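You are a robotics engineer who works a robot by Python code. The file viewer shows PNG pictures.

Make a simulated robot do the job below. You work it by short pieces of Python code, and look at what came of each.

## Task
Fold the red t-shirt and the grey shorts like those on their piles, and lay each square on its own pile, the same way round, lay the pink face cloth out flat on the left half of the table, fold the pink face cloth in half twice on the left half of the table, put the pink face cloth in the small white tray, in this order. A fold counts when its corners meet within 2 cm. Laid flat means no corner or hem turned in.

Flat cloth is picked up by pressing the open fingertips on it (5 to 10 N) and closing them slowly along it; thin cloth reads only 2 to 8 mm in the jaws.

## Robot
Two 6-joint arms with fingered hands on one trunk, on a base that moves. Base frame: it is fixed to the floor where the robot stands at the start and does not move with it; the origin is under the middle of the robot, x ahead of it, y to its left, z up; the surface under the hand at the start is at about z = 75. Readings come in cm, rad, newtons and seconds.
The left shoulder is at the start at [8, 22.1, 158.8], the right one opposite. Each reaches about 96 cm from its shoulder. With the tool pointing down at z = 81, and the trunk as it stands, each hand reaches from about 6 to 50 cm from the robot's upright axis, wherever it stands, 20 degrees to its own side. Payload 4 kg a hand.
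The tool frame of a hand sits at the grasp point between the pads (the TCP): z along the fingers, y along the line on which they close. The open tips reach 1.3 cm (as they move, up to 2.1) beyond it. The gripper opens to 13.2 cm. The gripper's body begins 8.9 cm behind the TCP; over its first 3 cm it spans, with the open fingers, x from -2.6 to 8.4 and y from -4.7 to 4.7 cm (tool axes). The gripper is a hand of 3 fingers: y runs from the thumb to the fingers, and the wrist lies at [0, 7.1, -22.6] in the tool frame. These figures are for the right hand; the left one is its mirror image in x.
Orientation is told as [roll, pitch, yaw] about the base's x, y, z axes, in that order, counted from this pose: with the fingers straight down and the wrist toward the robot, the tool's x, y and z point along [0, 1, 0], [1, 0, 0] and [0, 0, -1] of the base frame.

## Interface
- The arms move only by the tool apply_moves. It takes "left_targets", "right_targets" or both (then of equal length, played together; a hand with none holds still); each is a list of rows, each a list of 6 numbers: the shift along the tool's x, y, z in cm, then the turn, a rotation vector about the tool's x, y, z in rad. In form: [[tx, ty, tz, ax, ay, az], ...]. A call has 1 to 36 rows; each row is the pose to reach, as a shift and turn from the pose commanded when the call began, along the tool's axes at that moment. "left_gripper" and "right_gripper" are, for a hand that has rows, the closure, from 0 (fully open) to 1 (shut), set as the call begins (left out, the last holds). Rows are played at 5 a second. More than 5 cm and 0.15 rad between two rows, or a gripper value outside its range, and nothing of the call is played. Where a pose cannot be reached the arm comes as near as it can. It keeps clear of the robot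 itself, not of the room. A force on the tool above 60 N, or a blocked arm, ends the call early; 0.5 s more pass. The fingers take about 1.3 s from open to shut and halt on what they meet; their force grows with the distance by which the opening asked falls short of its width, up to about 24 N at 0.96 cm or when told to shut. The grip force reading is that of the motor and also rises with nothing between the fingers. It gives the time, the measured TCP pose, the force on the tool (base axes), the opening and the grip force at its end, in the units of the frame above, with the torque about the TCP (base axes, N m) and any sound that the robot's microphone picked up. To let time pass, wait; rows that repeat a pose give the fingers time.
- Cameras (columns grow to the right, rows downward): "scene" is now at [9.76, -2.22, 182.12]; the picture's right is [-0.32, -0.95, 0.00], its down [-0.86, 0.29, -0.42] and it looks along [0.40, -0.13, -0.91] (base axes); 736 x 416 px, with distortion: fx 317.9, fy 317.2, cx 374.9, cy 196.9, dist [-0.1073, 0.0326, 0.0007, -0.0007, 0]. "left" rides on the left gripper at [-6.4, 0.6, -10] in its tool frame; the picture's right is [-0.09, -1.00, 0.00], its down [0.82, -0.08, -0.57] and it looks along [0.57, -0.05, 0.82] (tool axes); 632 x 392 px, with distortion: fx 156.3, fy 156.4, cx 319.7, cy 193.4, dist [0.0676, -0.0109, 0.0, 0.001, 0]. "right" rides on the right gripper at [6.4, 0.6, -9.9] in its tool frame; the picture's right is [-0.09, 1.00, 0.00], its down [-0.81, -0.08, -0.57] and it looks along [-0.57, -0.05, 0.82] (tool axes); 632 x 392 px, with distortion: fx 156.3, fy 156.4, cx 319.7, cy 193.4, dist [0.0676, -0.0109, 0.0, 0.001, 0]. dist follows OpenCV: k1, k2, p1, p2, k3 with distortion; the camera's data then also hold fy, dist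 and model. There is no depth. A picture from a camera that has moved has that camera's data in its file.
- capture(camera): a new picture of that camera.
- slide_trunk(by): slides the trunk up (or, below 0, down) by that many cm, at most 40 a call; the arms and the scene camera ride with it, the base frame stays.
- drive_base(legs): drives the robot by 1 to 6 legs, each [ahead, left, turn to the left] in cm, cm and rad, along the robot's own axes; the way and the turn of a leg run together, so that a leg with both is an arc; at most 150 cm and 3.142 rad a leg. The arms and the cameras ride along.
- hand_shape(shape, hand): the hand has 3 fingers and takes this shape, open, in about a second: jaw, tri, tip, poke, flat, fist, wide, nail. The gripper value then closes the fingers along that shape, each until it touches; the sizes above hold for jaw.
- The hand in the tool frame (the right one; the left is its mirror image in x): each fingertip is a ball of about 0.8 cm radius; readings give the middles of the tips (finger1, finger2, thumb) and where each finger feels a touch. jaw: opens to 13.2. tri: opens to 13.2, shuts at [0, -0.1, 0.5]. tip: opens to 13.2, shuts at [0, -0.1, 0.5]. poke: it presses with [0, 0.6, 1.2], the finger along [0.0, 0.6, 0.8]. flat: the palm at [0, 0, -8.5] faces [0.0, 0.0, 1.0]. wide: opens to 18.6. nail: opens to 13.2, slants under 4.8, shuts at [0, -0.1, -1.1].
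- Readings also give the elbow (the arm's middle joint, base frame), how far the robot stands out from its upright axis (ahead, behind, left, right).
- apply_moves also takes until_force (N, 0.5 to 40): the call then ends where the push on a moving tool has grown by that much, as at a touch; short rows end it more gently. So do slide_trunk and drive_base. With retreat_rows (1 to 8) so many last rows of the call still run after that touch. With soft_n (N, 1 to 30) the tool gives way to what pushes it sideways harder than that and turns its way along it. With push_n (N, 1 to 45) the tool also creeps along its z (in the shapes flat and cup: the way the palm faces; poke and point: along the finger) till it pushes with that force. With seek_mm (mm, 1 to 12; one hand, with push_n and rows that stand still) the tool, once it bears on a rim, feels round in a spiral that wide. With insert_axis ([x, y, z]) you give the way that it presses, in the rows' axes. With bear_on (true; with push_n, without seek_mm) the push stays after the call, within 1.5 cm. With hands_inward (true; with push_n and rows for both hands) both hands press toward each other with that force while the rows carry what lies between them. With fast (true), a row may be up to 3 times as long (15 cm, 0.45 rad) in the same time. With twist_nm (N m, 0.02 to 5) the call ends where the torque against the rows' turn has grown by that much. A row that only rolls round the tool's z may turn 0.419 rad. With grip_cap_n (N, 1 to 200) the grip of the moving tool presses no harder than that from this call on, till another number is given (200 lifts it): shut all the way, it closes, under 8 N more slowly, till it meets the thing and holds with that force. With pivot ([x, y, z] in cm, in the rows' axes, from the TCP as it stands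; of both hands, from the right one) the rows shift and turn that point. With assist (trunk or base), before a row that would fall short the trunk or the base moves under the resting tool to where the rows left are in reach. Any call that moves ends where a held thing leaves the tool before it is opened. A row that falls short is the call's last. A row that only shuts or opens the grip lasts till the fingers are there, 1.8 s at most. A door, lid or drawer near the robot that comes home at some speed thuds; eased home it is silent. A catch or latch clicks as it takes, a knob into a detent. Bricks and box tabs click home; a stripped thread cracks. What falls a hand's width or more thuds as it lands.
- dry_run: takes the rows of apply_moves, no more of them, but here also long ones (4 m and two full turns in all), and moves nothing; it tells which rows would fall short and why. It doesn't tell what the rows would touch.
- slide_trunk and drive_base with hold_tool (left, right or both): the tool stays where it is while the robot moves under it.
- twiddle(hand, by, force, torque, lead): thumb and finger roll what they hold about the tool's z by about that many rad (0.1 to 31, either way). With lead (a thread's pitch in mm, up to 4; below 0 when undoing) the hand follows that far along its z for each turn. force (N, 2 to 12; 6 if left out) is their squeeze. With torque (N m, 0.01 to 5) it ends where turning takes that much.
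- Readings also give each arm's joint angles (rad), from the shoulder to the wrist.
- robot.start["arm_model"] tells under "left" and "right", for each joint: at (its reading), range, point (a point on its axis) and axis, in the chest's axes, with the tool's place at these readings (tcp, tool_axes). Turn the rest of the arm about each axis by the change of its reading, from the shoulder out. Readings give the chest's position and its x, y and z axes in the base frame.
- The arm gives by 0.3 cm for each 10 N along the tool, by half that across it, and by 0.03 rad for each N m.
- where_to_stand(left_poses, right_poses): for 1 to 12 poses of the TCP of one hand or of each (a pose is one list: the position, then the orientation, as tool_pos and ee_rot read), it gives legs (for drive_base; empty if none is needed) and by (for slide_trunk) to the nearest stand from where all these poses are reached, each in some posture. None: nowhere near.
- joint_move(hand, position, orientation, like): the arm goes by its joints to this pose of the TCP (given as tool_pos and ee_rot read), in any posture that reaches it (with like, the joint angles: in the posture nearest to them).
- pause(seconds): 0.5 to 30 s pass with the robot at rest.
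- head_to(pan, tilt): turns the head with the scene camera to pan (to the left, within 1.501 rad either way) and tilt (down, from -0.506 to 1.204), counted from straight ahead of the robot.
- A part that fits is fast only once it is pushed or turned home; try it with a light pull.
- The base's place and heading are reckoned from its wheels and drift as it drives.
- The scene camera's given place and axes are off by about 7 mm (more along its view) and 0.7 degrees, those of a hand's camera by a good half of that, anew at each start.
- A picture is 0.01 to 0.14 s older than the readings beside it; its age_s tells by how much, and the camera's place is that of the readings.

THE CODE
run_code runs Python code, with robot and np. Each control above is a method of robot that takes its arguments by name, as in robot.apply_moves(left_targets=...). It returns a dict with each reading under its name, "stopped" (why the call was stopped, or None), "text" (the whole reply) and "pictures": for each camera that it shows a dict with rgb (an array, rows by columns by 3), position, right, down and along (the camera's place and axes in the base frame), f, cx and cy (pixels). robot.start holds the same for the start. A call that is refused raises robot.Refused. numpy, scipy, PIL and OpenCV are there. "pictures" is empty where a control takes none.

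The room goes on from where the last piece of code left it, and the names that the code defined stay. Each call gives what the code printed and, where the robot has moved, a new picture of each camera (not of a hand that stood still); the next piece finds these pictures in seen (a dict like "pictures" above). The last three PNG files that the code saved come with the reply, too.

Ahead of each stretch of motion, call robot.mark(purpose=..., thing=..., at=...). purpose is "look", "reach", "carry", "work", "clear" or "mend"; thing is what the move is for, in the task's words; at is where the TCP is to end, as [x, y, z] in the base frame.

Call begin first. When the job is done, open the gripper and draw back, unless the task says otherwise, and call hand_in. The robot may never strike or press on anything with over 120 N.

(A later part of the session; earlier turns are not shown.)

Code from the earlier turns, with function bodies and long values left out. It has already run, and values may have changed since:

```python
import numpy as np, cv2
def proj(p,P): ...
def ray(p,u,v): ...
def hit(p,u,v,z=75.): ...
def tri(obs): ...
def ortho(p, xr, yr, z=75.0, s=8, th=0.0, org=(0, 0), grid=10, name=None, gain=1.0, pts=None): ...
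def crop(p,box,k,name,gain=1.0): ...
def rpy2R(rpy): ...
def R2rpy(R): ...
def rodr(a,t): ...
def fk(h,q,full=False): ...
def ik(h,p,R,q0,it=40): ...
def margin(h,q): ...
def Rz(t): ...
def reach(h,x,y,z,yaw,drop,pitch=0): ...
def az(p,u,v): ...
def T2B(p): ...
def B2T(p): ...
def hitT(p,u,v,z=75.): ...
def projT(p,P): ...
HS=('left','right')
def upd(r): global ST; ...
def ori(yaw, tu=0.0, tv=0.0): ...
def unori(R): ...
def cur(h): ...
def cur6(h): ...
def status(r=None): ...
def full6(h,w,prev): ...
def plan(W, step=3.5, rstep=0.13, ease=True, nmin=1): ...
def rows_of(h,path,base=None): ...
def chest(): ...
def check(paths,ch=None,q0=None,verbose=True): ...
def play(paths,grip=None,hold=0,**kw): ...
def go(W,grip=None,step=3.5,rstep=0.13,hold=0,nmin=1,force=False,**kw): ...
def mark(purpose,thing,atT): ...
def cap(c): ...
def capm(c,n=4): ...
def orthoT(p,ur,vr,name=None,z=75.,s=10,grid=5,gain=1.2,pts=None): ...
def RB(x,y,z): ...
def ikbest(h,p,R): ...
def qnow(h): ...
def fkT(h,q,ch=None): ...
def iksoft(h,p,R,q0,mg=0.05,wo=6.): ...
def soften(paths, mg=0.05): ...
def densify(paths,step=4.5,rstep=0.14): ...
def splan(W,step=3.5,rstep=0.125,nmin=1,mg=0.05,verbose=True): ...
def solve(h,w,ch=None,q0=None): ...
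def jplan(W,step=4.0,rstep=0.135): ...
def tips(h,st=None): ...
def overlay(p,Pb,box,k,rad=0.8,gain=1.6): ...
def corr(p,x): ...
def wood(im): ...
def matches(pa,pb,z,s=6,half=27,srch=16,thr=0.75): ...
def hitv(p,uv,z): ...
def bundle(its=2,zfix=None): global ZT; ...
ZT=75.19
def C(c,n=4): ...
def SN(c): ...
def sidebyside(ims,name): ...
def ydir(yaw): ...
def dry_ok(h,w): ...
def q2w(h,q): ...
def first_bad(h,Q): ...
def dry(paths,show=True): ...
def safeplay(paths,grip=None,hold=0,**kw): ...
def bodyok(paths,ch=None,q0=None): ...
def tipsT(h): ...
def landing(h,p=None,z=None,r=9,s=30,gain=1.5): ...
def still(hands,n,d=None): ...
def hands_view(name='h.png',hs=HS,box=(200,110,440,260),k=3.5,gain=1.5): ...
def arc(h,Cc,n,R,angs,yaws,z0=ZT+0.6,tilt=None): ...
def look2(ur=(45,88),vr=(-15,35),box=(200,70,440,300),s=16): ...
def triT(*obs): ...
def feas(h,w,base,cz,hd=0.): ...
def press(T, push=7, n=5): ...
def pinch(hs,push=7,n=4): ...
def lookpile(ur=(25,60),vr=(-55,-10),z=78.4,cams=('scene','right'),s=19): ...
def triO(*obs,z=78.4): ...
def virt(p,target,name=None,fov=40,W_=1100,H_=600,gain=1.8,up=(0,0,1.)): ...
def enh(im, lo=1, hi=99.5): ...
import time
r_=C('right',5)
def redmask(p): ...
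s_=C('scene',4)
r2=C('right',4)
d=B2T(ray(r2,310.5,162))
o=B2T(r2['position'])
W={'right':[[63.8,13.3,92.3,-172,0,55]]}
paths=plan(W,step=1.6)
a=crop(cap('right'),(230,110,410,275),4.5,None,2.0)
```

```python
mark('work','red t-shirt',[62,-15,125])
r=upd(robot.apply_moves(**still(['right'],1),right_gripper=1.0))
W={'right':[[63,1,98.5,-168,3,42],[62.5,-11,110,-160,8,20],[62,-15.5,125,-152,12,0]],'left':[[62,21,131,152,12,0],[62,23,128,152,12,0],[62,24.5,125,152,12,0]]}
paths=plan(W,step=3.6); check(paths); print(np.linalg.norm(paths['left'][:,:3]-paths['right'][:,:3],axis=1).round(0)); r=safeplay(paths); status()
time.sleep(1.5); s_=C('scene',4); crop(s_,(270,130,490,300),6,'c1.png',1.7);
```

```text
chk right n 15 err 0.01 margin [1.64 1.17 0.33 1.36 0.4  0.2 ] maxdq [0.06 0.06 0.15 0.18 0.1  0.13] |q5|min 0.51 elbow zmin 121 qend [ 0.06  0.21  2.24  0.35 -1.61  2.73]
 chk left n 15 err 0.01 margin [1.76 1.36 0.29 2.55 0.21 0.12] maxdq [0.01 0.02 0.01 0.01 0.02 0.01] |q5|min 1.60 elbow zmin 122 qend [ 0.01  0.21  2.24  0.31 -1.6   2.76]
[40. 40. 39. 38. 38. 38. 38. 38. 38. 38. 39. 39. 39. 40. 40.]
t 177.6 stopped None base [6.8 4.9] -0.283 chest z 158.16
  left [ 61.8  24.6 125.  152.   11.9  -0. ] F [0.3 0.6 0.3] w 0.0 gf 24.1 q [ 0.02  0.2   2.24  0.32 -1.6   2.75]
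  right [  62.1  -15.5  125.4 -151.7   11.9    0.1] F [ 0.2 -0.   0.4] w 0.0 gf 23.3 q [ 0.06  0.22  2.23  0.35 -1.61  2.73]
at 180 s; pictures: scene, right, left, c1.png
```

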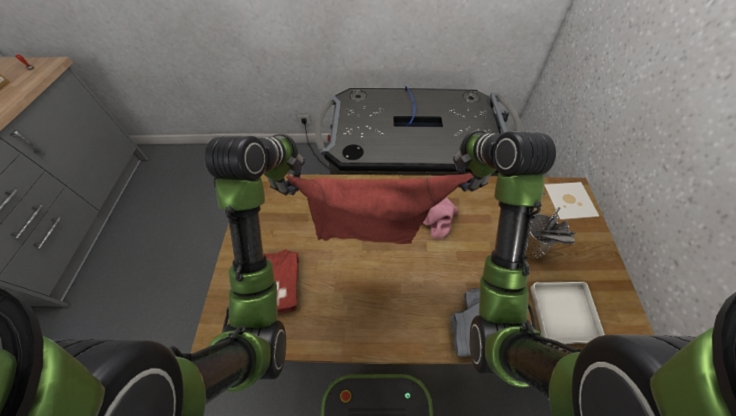

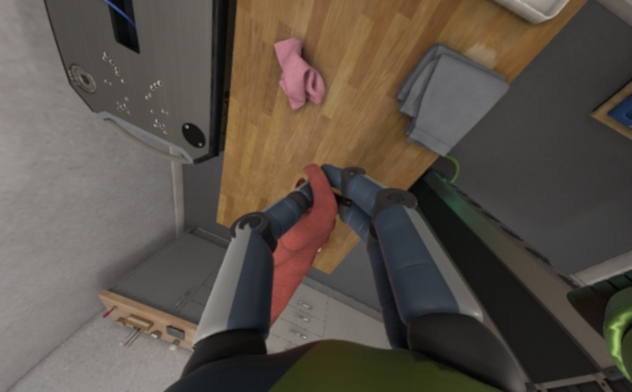

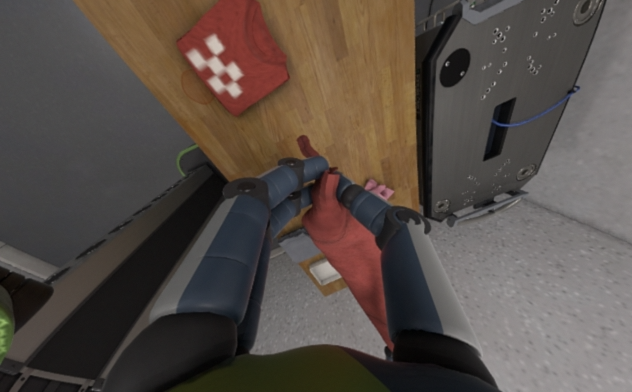

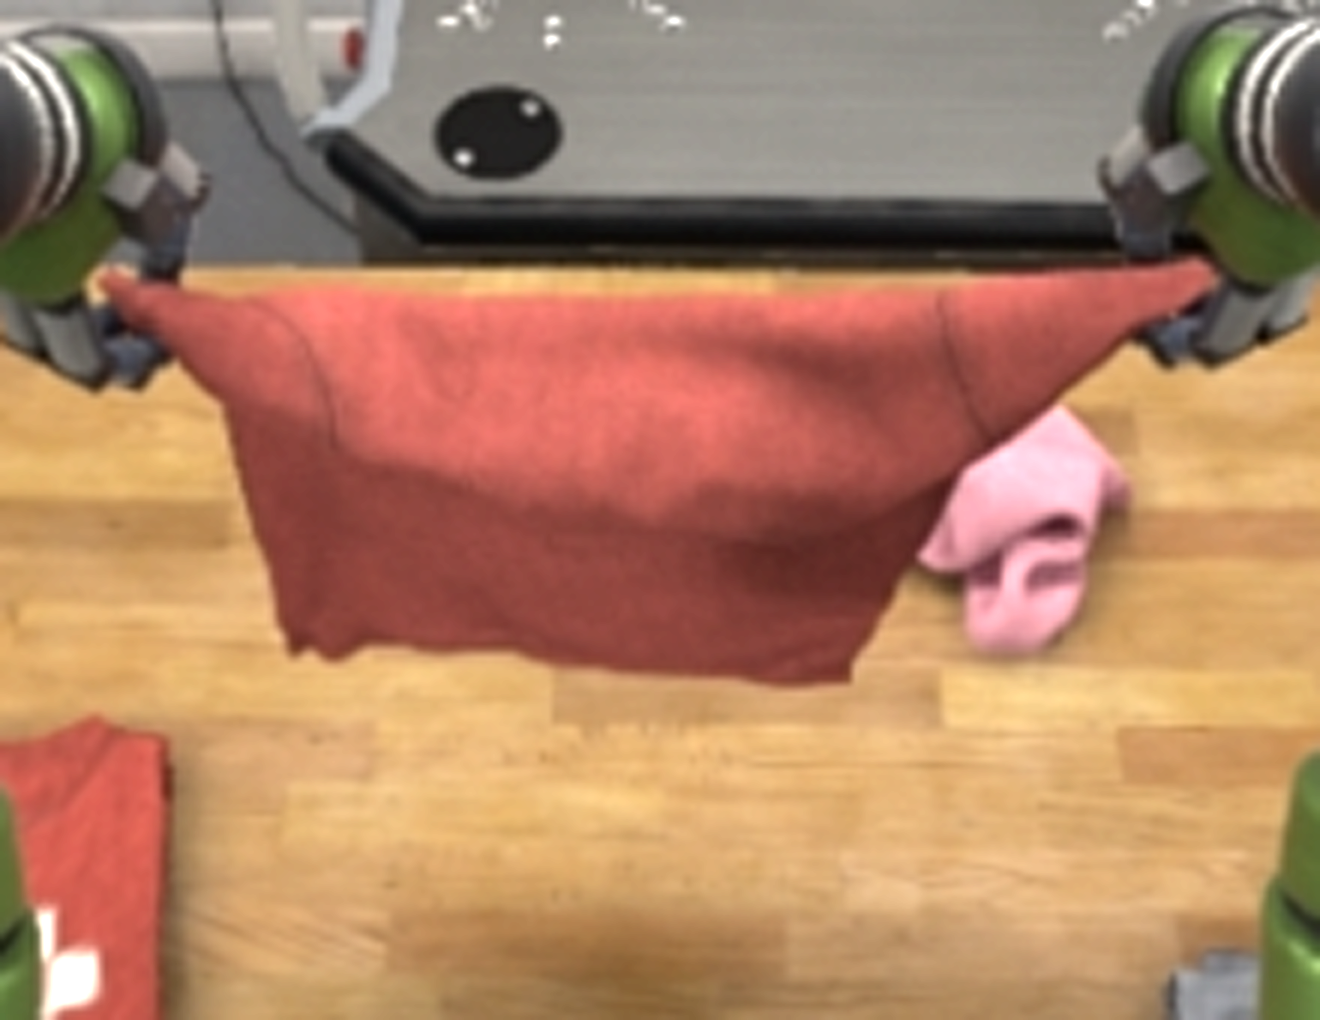

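```python
l_=C('left',5); r_=C('right',5)
sidebyside([crop(l_,(280,125,420,360),4,None,2.2),crop(r_,(250,150,370,340),5,None,2.2)],'c1.png')
for nm,uv in dict(hemL=(318.5,239),hemR=(411.5,243),neck=(378,217),shL=(326,204),shR=(435,203)).items():
    d=B2T(ray(s_,*uv)); o=B2T(s_['position']); print(nm,[(o+d*(u-o[0])/d[0]).round(1) for u in(54,58,62,65)])
print('hemL',triT((s_,318.5,239),(l_,302,137)))
```

```text
hemL [array([ 54. ,  19.7, 111.4]), array([ 58. ,  21.3, 103.6]), array([62. , 22.8, 95.8]), array([65. , 24. , 89.9])]
hemR [array([ 54. ,  -4.2, 109. ]), array([ 58. ,  -5.3, 100.9]), array([62. , -6.3, 92.8]), array([65. , -7.1, 86.7])]
neck [array([ 54. ,   4.6, 122.2]), array([ 58. ,   4.5, 115.6]), array([ 62. ,   4.5, 108.9]), array([ 65. ,   4.4, 103.9])]
shL [array([ 54. ,  15.7, 127.7]), array([ 58. ,  16.8, 121.6]), array([ 62. ,  17.9, 115.5]), array([ 65. ,  18.8, 111. ])]
shR [array([ 54. ,  -7.5, 127.9]), array([ 58. ,  -8.9, 121.9]), array([ 62. , -10.2, 115.8]), array([ 65. , -11.3, 111.3])]
hemL (array([61.8, 22.5, 96.5]), array([0.3, 0.3]))
at 183 s; pictures: c1.png
```

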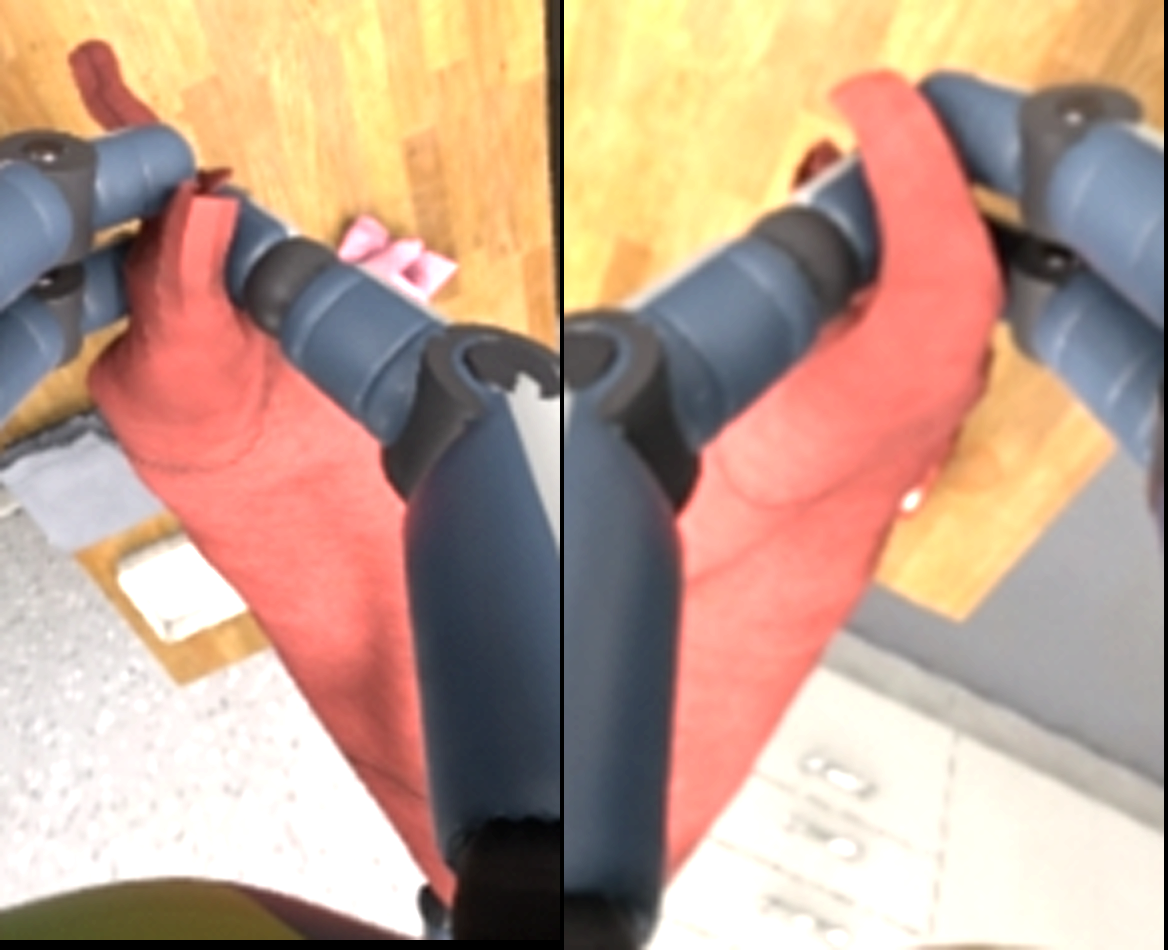

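```python
r=upd(robot.drive_base(legs=[[9,0,0]])); r=upd(robot.slide_trunk(by=-14)); r=upd(robot.head_to(pan=0,tilt=1.15)); status()
def both(u,z,hw,vc=4.5,yaw=152,tu=0): return ([u,vc+hw,z,yaw,tu,0],[u,vc-hw,z,-yaw,tu,0])
def BW(L): return {'left':[a for a,b in L],'right':[b for a,b in L]}
W=BW([both(76,110,20.5,5.2,tu=12),both(78,108,20.7,5.5,tu=12),both(75,104.5,20.7,5.5,tu=8),both(68,98.5,20.7,5.3,tu=0),both(60,92,20.7,5,tu=-8),both(55,88,20.7,4.8,tu=-12)])
paths=plan(W,step=2.4); check(paths); bodyok(paths)
```

```text
t 191.6 stopped None base [15.6  5. ] -0.286 chest z 144.19
  left [ 71.1  24.5 110.8 151.9  11.9  -0.1] F [ 1.3 -0.5  0.2] w 0.0 gf 24.1 q [ 0.01  0.2   2.24  0.32 -1.6   2.75]
  right [  71.2  -15.7  111.3 -151.8   12.1   -0.2] F [-0.2  0.9 -0.8] w 0.0 gf 24.3 q [ 0.06  0.22  2.23  0.35 -1.61  2.72]
 chk left n 18 err 0.02 margin [1.82 0.93 0.36 2.52 0.42 0.25] maxdq [0.01 0.04 0.08 0.01 0.06 0.03] |q5|min 1.42 elbow zmin 107 qend [ 0.05 -0.22  2.05  0.33 -1.42  2.66]
 chk right n 18 err 0.01 margin [1.79 0.94 0.36 2.51 0.4  0.28] maxdq [0.01 0.04 0.08 0.01 0.06 0.02] |q5|min 1.43 elbow zmin 107 qend [ 0.08 -0.22  2.04  0.34 -1.43  2.63]
at 192 s; pictures: scene, right, left
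```

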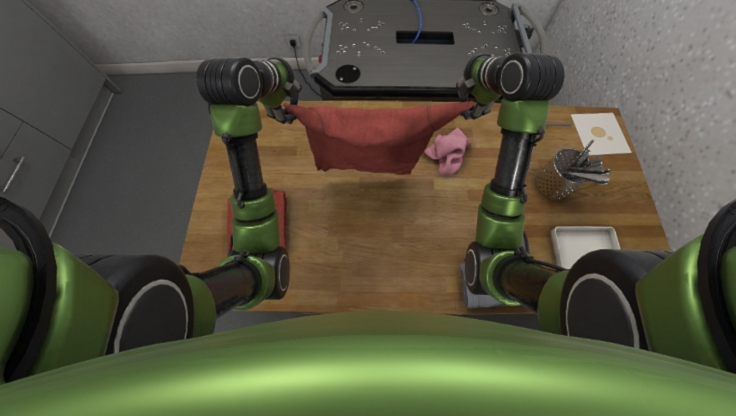

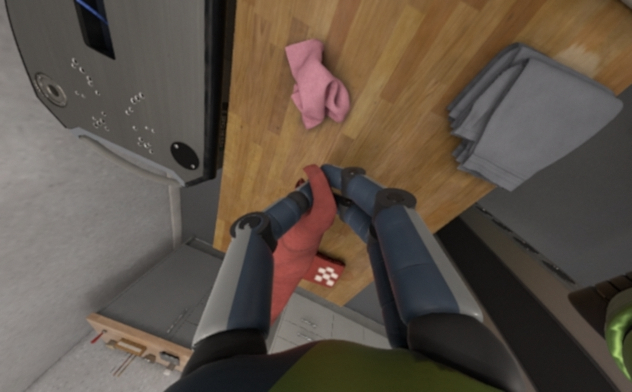

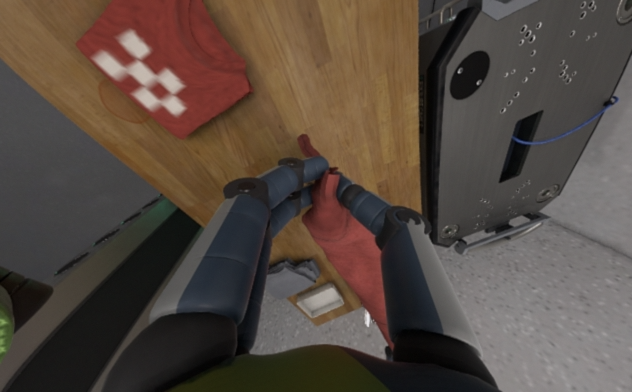

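```python
r=safeplay(paths); status()
def look(ur=(30,92),vr=(-25,38),s=15,z=None,name='o_s.png',gain=1.6,pts=None):
    global s_
    s_=C('scene',6); return orthoT(s_,ur,vr,name,s=s,z=z or ZT+0.3,gain=gain,pts=pts)
look(); hands_view(box=(180,110,460,370),k=2.8,gain=2)
```

```text
t 195.7 stopped None base [15.6  5. ] -0.286 chest z 144.17
  left [ 54.8  25.4  88.2 151.8 -12.1  -0. ] F [ 0.3 -0.6 -1.4] w 0.0 gf 24.2 q [ 0.05 -0.22  2.05  0.34 -1.42  2.65]
  right [  55.1  -15.9   88.1 -151.8  -12.1   -0.1] F [-0.8 -0.3 -1. ] w 0.0 gf 24.3 q [ 0.08 -0.21  2.03  0.34 -1.43  2.63]
at 197 s; pictures: scene, right, left, o_s.png, h.png
```

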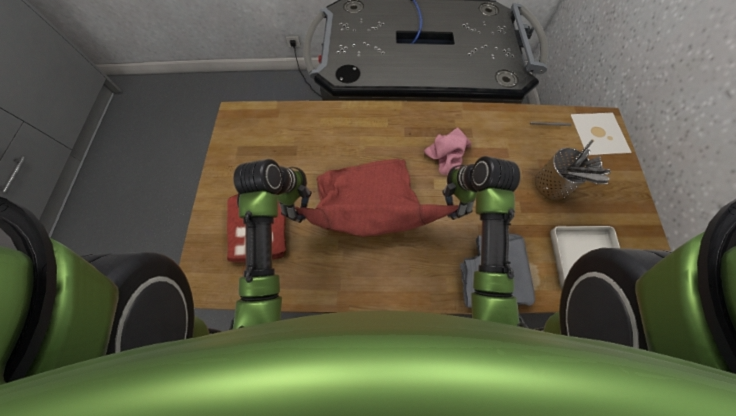

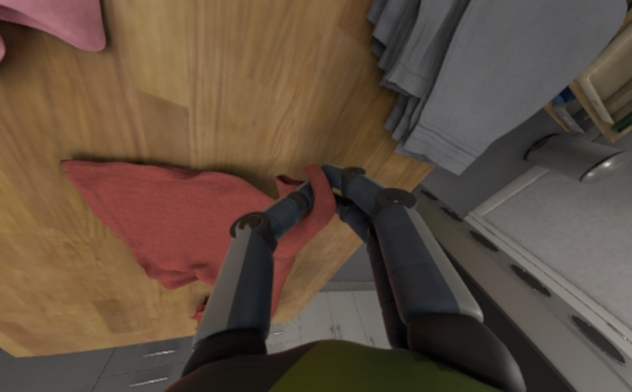

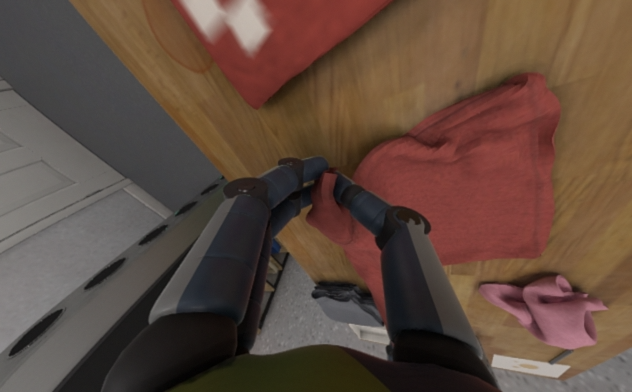

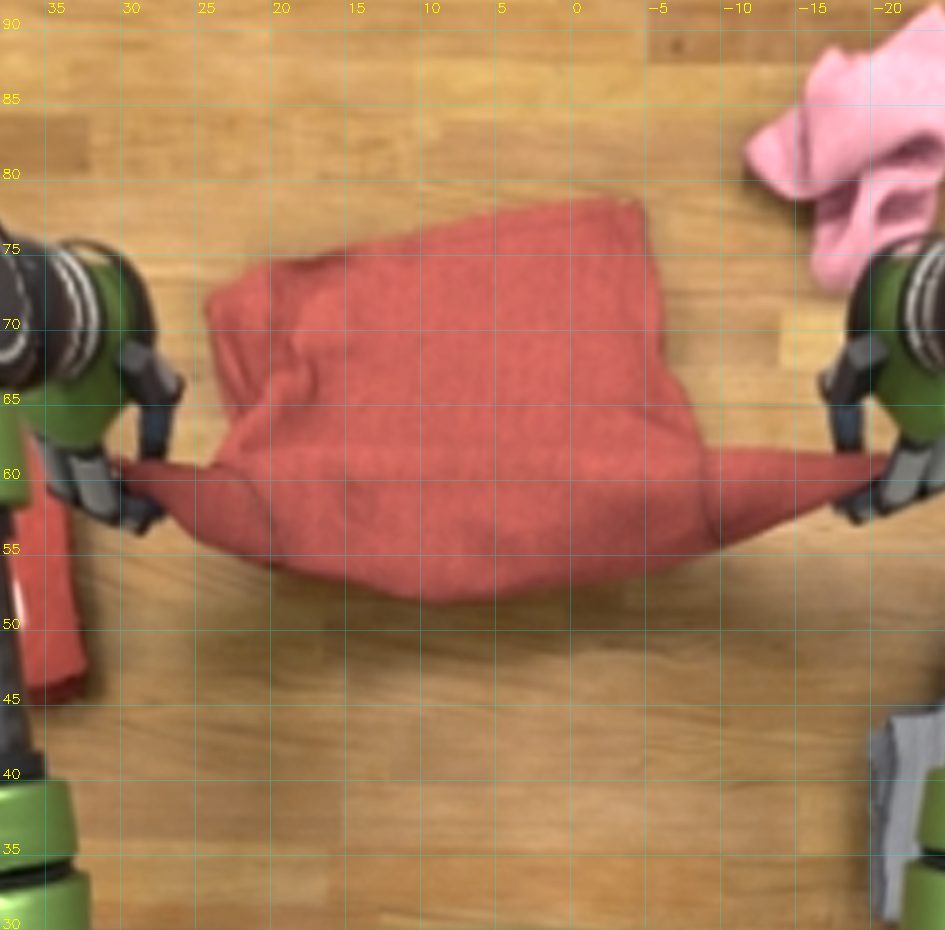

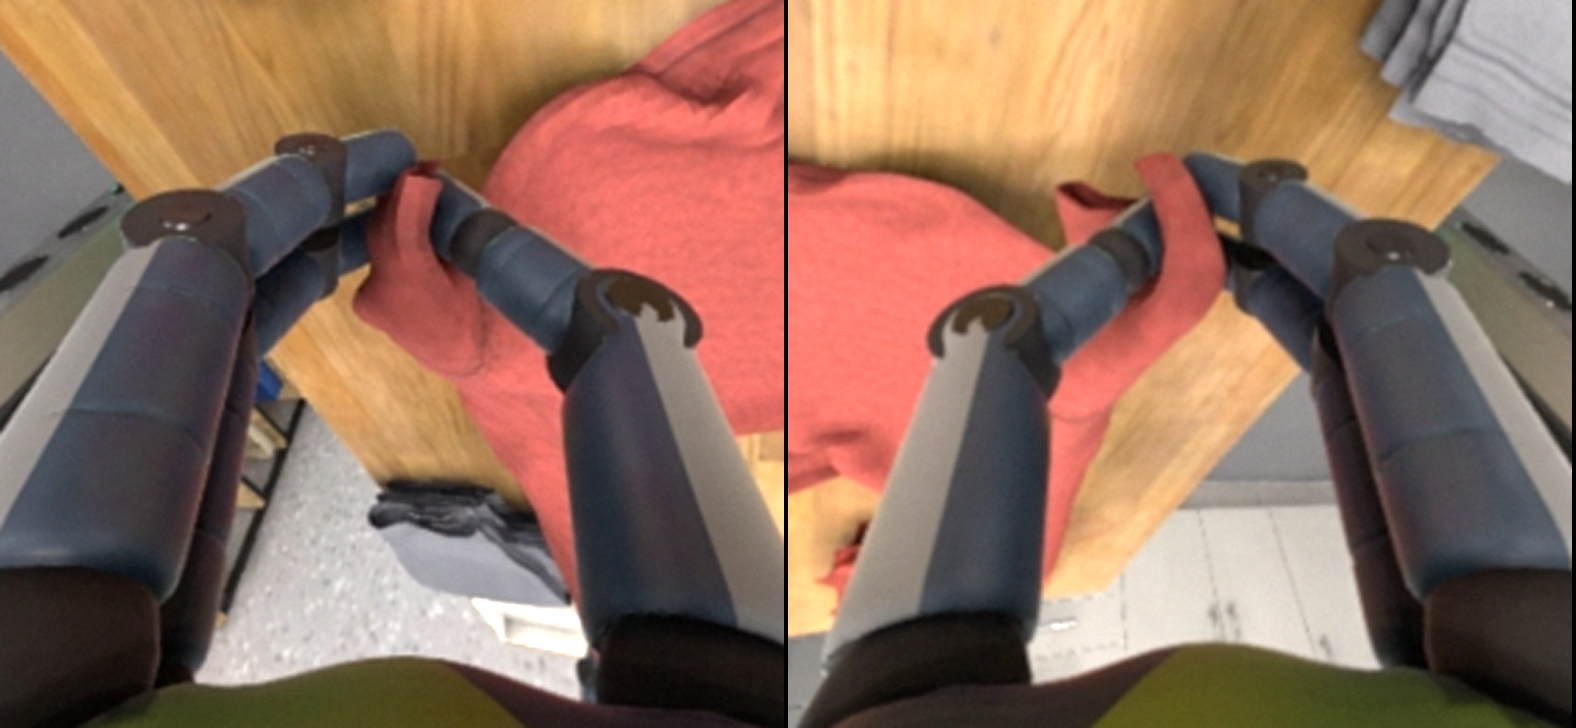

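```python
W=BW([both(53,87,20.7,4.6,tu=-14),both(53.5,85,20.7,4.6,tu=-14),both(57,82.5,20.7,4.6,tu=-12),both(61,80.3,20.7,4.6,tu=-8)])
paths=plan(W,step=1.6); check(paths); r=safeplay(paths); status(); look(); hands_view(box=(180,110,460,370),k=2.8,gain=2)
```

```text
chk left n 11 err 0.02 margin [1.82 0.9  0.51 2.51 0.57 0.34] maxdq [0.01 0.02 0.05 0.01 0.04 0.01] |q5|min 1.14 elbow zmin 106 qend [ 0.04 -0.11  1.71  0.36 -1.14  2.57]
 chk right n 11 err 0.02 margin [1.78 0.9  0.52 2.49 0.56 0.37] maxdq [0.01 0.02 0.05 0.01 0.04 0.01] |q5|min 1.16 elbow zmin 107 qend [ 0.07 -0.1   1.71  0.38 -1.16  2.53]
t 203.6 stopped None base [15.6  5. ] -0.286 chest z 144.17
  left [ 61.2  25.5  80.2 152.   -7.7  -0. ] F [-0.  -0.9 -0.2] w 0.0 gf 24.4 q [ 0.04 -0.1   1.7   0.36 -1.13  2.56]
  right [  61.   -16.    80.2 -152.2   -7.6    0.1] F [-0.6  0.6  0.8] w 0.0 gf 23.9 q [ 0.08 -0.11  1.71  0.38 -1.14  2.52]
at 205 s; pictures: scene, right, left, o_s.png, h.png
```

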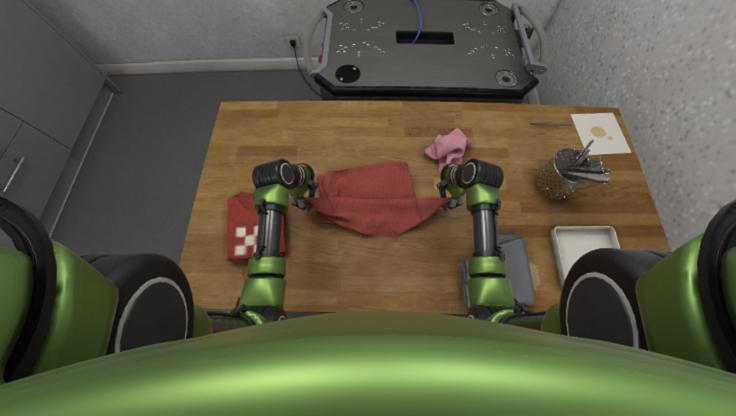

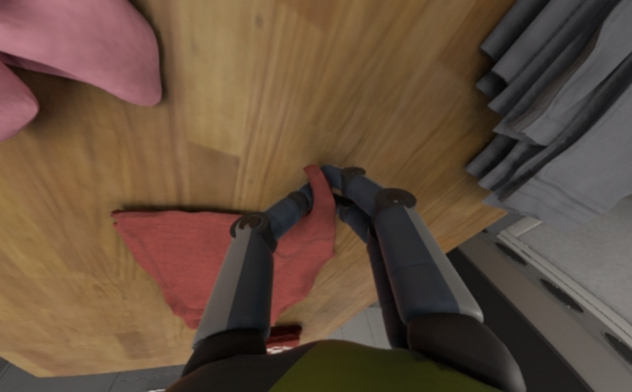

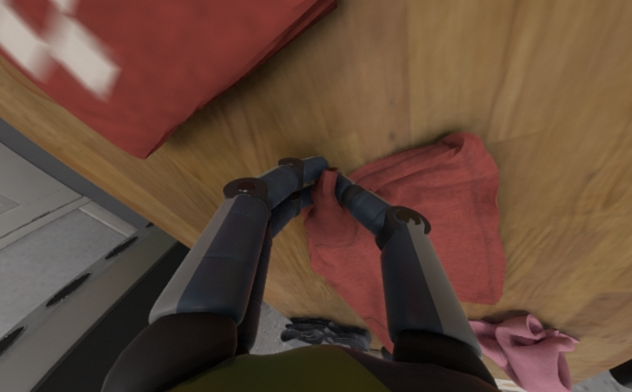

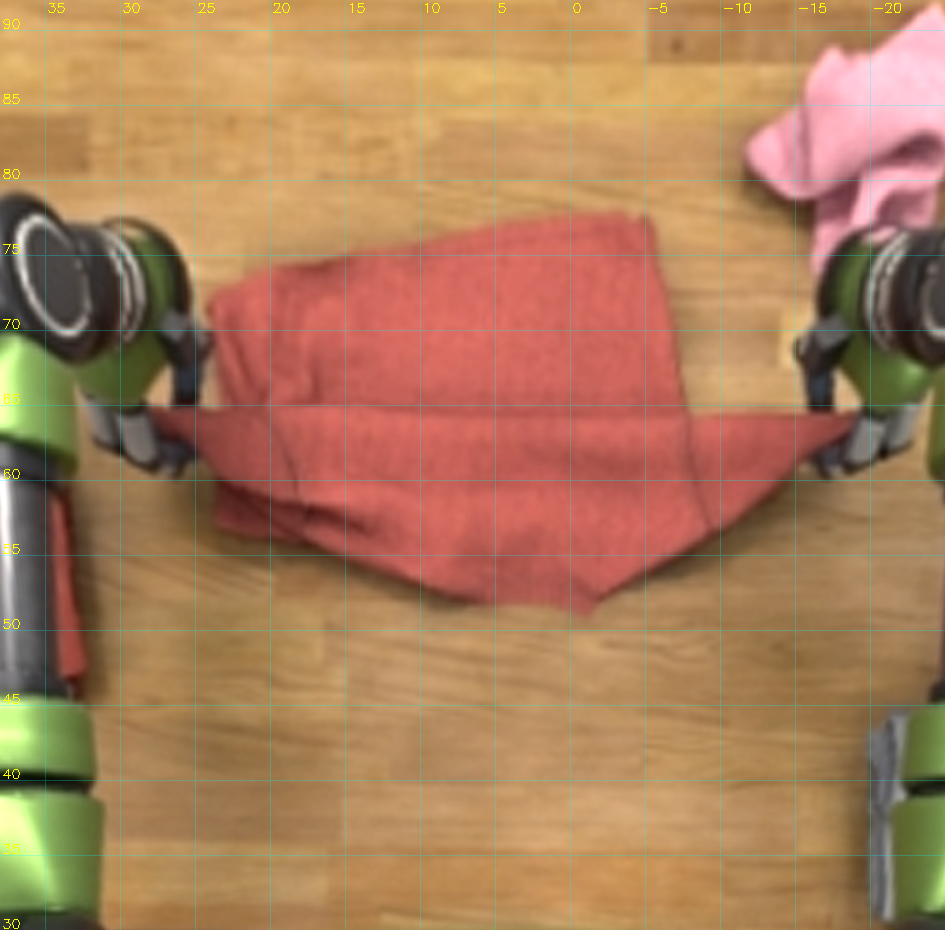

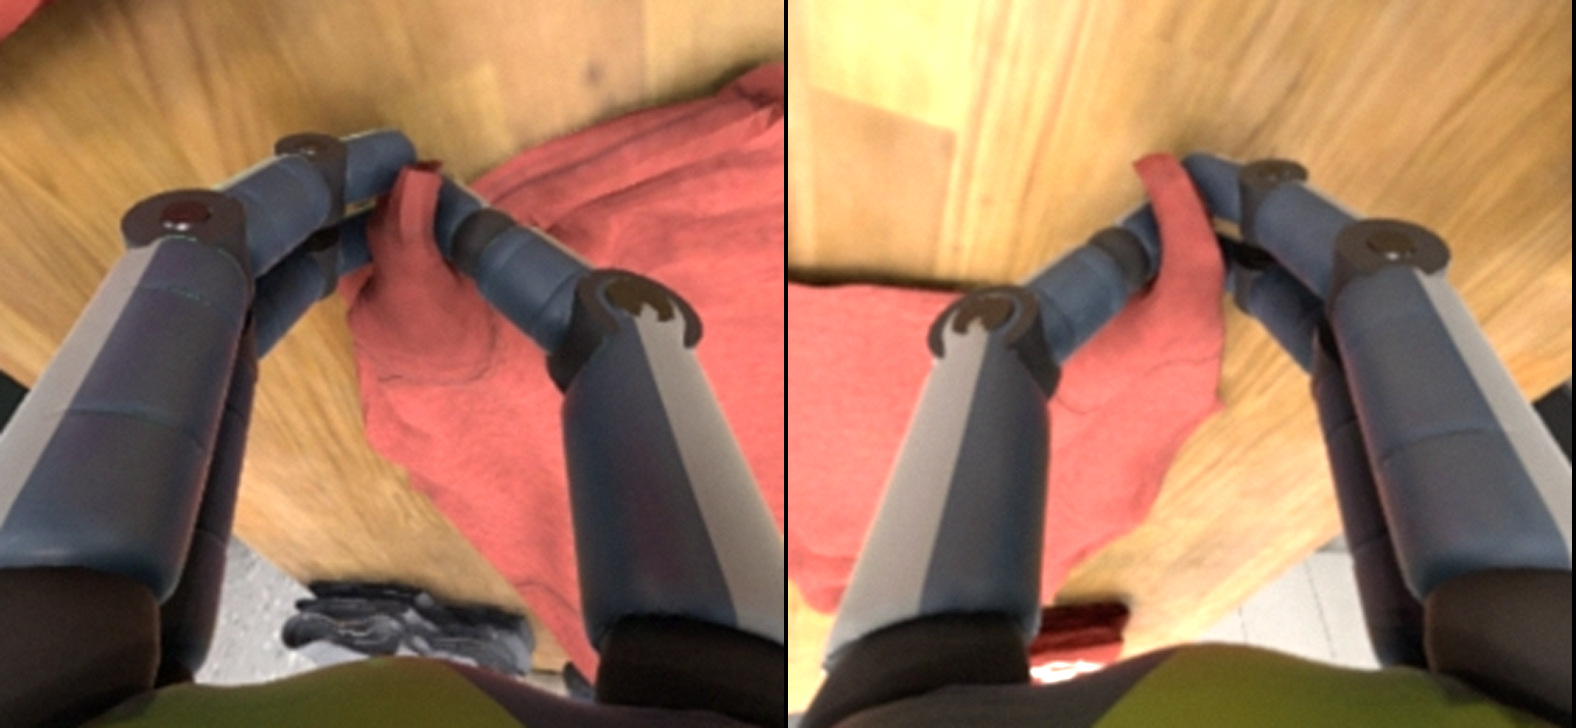

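```python
W=BW([both(63.5,78.6,20.7,4.6,tu=-4),both(65,77.4,20.7,4.6,tu=0)])
paths=plan(W,step=1.6); r=safeplay(paths)
mark('clear','red t-shirt',[58,29,88])
r=upd(robot.apply_moves(**still(HS,1),left_gripper=0.7,right_gripper=0.7))
W=BW([both(64.5,81,22,4.6),both(58,88,25,4.6)])
paths=plan(W,step=3); r=safeplay(paths); status(); look(); hands_view(box=(180,110,500,370),k=2.6,gain=2)
```

```text
t 209.8 stopped None base [15.6  5. ] -0.286 chest z 144.08
  left [ 58.   29.7  88.2 152.1   0.2  -0. ] F [-0.2  0.2 -0.4] w 4.0 gf 0.0 q [ 0.2  -0.26  2.05  0.45 -1.25  2.42]
  right [  58.2  -20.3   87.8 -152.    -0.    -0.2] F [ 0.2 -0.  -0.2] w 3.97 gf 0.1 q [ 0.23 -0.24  2.03  0.46 -1.25  2.4 ]
at 210 s; pictures: scene, right, left, o_s.png, h.png
```

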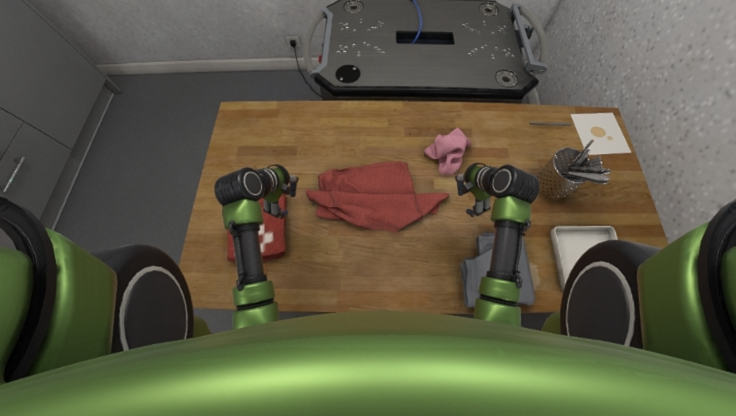

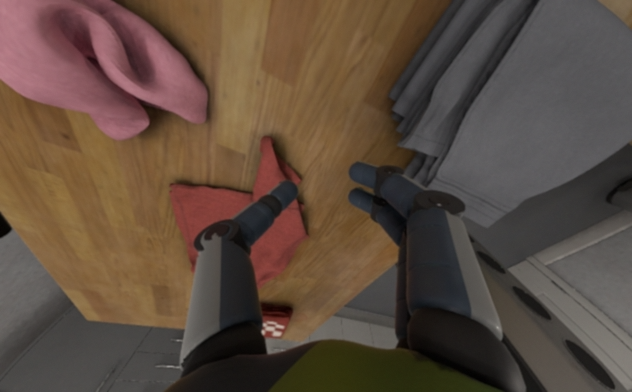

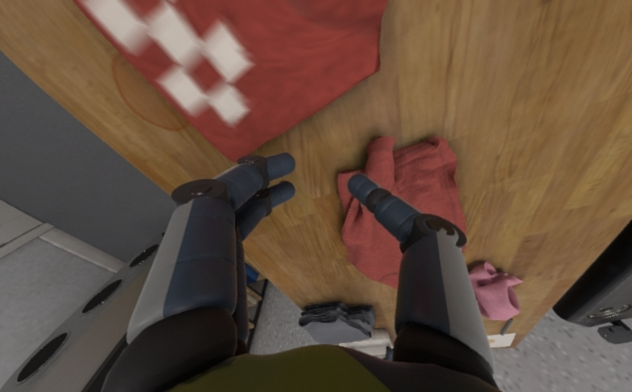

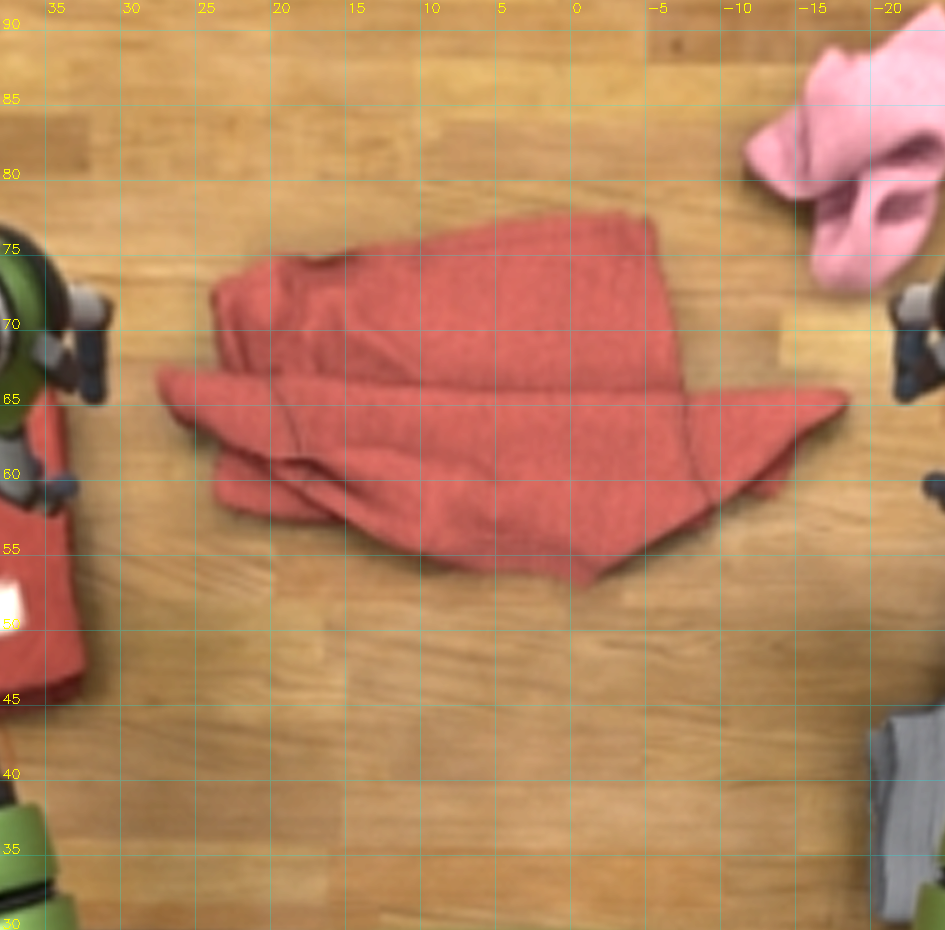

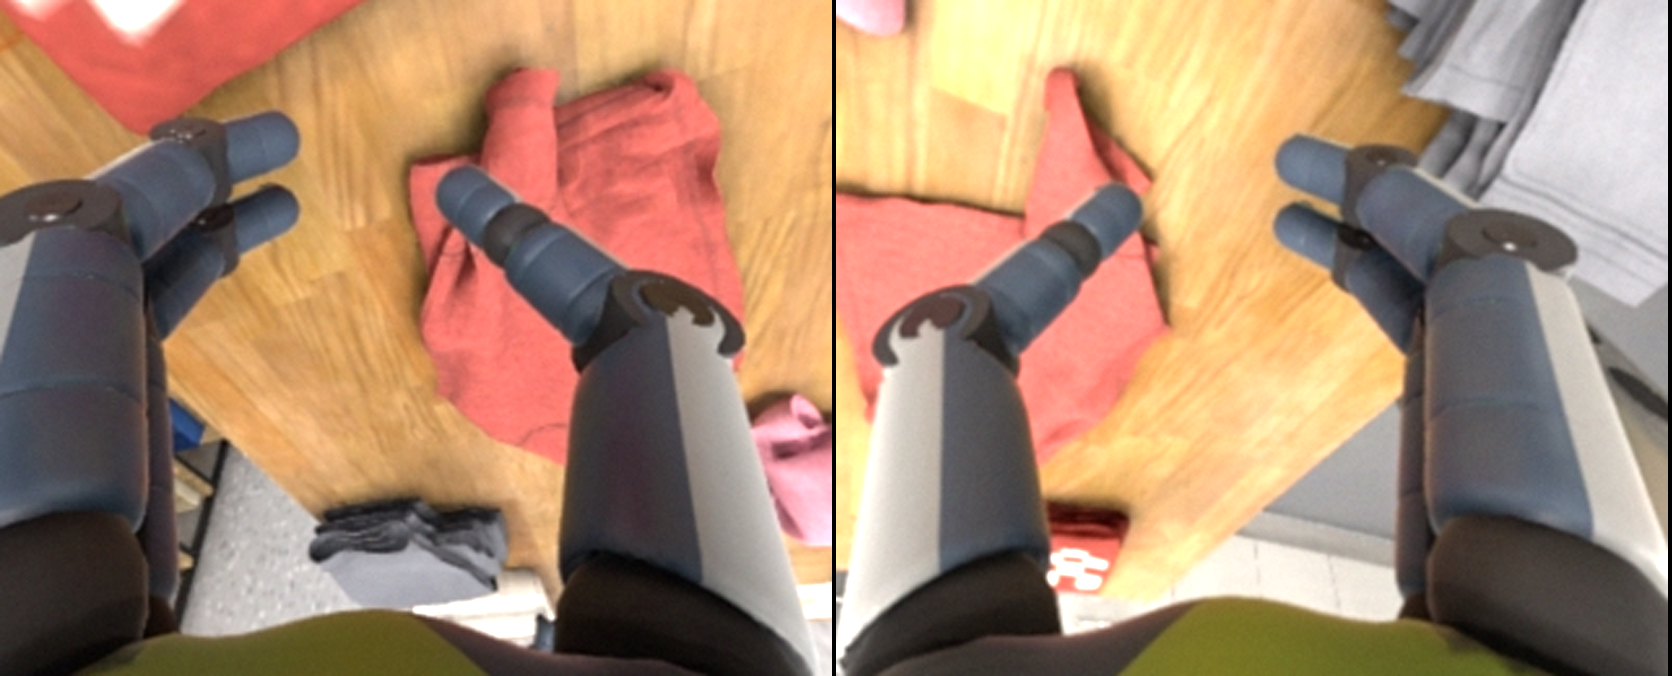

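```python
mark('reach','red t-shirt',[55,12,76.7])
W={'left':[[53,15,84.5,148]],'right':[[52,-6,84.5,-148]]}
paths=plan(W,step=3.5); check(paths); r=safeplay(paths,grip={'left':0.78,'right':0.78}); status()
l_=C('left',8); r_=C('right',8)
def shade(im,sig=14,k=5):
    f=im.astype(np.float32); m=((f[...,0]>1.7*f[...,1])&(f[...,0]>30)).astype(np.float32); g=np.log(f[...,0]+5)
    mu=cv2.GaussianBlur(g*m,(0,0),sig*4)/(cv2.GaussianBlur(m,(0,0),sig*4)+1e-4)
    o=np.clip(150+ (g-mu)*k*128,0,255); out=np.clip(f*1.2,0,255); out[m>0]=o[m>0][:,None]; return out.astype(np.uint8)
def oshade(p,ur,vr,s=25,z=None,k=4,pts=None,grid=5):
    a=orthoT(p,ur,vr,None,s=s,z=z or ZT+0.5,grid=0,gain=1); b=shade(a,k=k)
    H,W_=b.shape[:2]
    for x in np.arange(np.ceil(ur[0]/grid)*grid,ur[1],grid):
        rr=int((ur[1]-x)*s); b[rr if rr<H else H-1,::6]=(0,255,255); cv2.putText(b,'%g'%x,(2,rr-2),0,0.5,(255,255,0),1)
    for y in np.arange(np.ceil(vr[0]/grid)*grid,vr[1],grid):
        cc=int((vr[1]-y)*s); b[::6,cc if cc<W_ else W_-1]=(0,255,255); cv2.putText(b,'%g'%y,(cc+2,14),0,0.5,(255,255,0),1)
    if pts is not None:
        for q in pts: cv2.circle(b,(int((vr[1]-q[1])*s),int((ur[1]-q[0])*s)),4,(0,255,0),-1)
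    return b
sidebyside([oshade(l_,(48,80),(0,30),s=28,z=76.2,k=2.5),oshade(r_,(48,80),(-20,10),s=28,z=76,k=2.5)],'c1.png')
```

```text
chk left n 7 err 0.02 margin [1.51 0.79 0.5  2.44 0.77 0.1 ] maxdq [0.11 0.03 0.01 0.06 0.05 0.1 ] |q5|min 0.99 elbow zmin 107 qend [-0.36 -0.36  2.03  0.15 -0.99  2.9 ]
 chk right n 7 err 0.02 margin [1.56 0.75 0.49 2.42 0.76 0.17] maxdq [0.11 0.04 0.02 0.06 0.06 0.1 ] |q5|min 0.99 elbow zmin 107 qend [-0.3  -0.4   2.06  0.2  -0.99  2.84]
t 211.7 stopped None base [15.6  5. ] -0.286 chest z 144.08
  left [ 52.9  14.6  84.5 148.   -0.3   0. ] F [-0.3  0.3  0.8] w 2.74 gf 0.1 q [-0.36 -0.36  2.02  0.15 -0.98  2.91]
  right [  51.6   -6.1   84.4 -148.1   -0.1   -0.1] F [0.4 0.  0.9] w 3.0 gf 0.1 q [-0.32 -0.41  2.05  0.18 -0.96  2.85]
at 212 s; pictures: scene, right, left, c1.png
```

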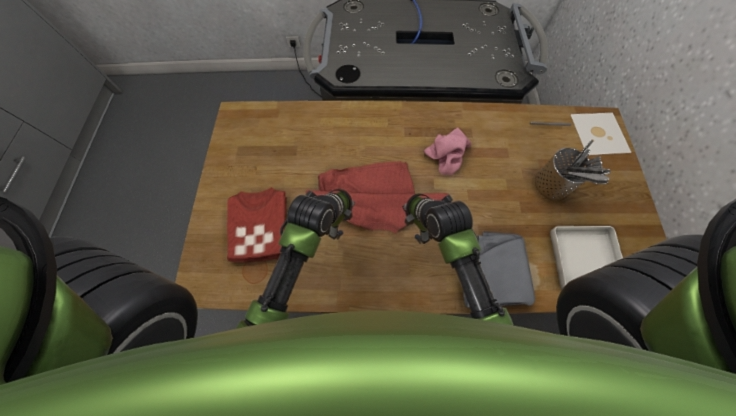

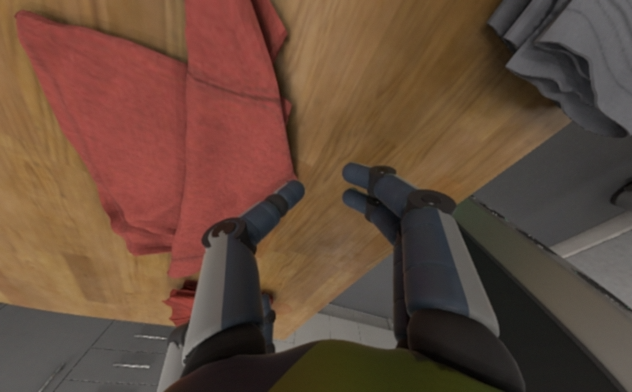

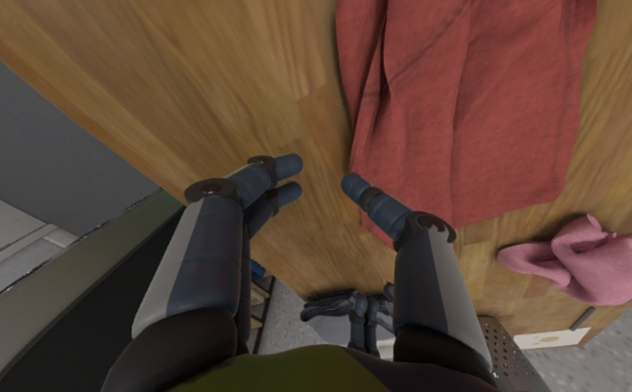

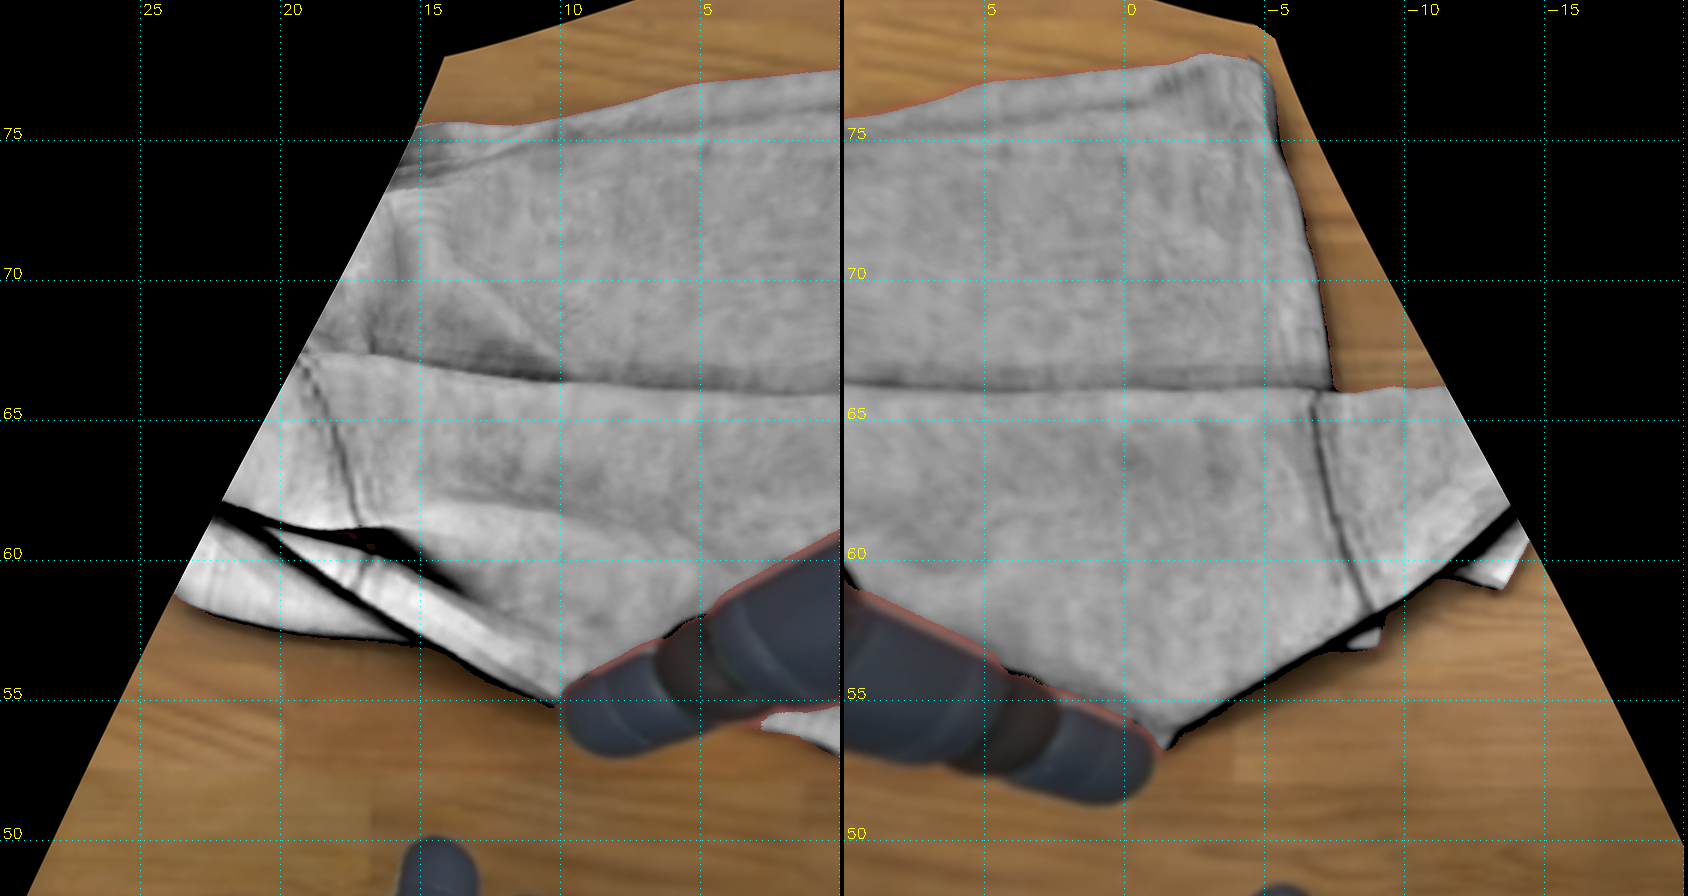

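```python
s_=C('scene',8)
def hmap(pa,pb,ur,vr,zs,s=8,win=13):
    best=None
    f=lambda im:(lambda g:g-cv2.GaussianBlur(g,(0,0),8))(cv2.GaussianBlur(np.log(im[...,0].astype(np.float32)+5),(0,0),1.2))
    for z in zs:
        a=f(orthoT(pa,ur,vr,None,z=z,s=s,grid=0,gain=1));b=f(orthoT(pb,ur,vr,None,z=z,s=s,grid=0,gain=1))
        G=lambda x:cv2.GaussianBlur(x,(0,0),win/2); n=G(a*b)/np.sqrt(G(a*a)*G(b*b)+1e-9)
        if best is None: best=n;Z=np.full(n.shape,z)
        else: Z=np.where(n>best,z,Z);best=np.maximum(best,n)
    return Z,best
Z,Bq=hmap(l_,r_,(52,68),(-2,20),np.arange(75.2,80,0.2))
print('u\\v',np.arange(19,-2,-2))
for i,u in enumerate(np.arange(67,52,-1.5)): print(u,[ (round(float(Z[int((68-u)*8),int((20-v)*8)]),1) if Bq[int((68-u)*8),int((20-v)*8)]>0.7 else 0) for v in np.arange(19,-2,-2)])
sidebyside([shade(crop(l_,(320,0,480,240),4,None,1),k=2.0),shade(crop(r_,(150,0,330,340),2.8,None,1),k=2.0)],'c1.png')
```

```text
u\v [19 17 15 13 11  9  7  5  3  1 -1]
67.0 [77.2, 0, 77.8, 78.2, 76.6, 0, 77.2, 77.4, 75.8, 75.8, 75.8]
65.5 [0, 0, 77.8, 78.4, 76.8, 78.4, 77.4, 78.2, 76.6, 76.0, 75.8]
64.0 [0, 0, 0, 0, 79.0, 78.4, 79.0, 78.8, 77.4, 0, 0]
62.5 [0, 0, 0, 0, 0, 0, 76.8, 0, 0, 0, 0]
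61.0 [0, 0, 0, 0, 0, 0, 0, 0, 0, 0, 0]
59.5 [0, 0, 0, 0, 0, 0, 0, 0, 0, 0, 0]
58.0 [0, 0, 0, 0, 0, 0, 0, 0, 0, 0, 0]
56.5 [0, 0, 0, 0, 0, 0, 0, 0, 0, 0, 0]
55.0 [0, 0, 0, 0, 0, 0, 0, 0, 0, 0, 0]
53.5 [0, 0, 0, 0, 77.0, 76.6, 0, 0, 0, 0, 0]
at 212 s; pictures: c1.png
```

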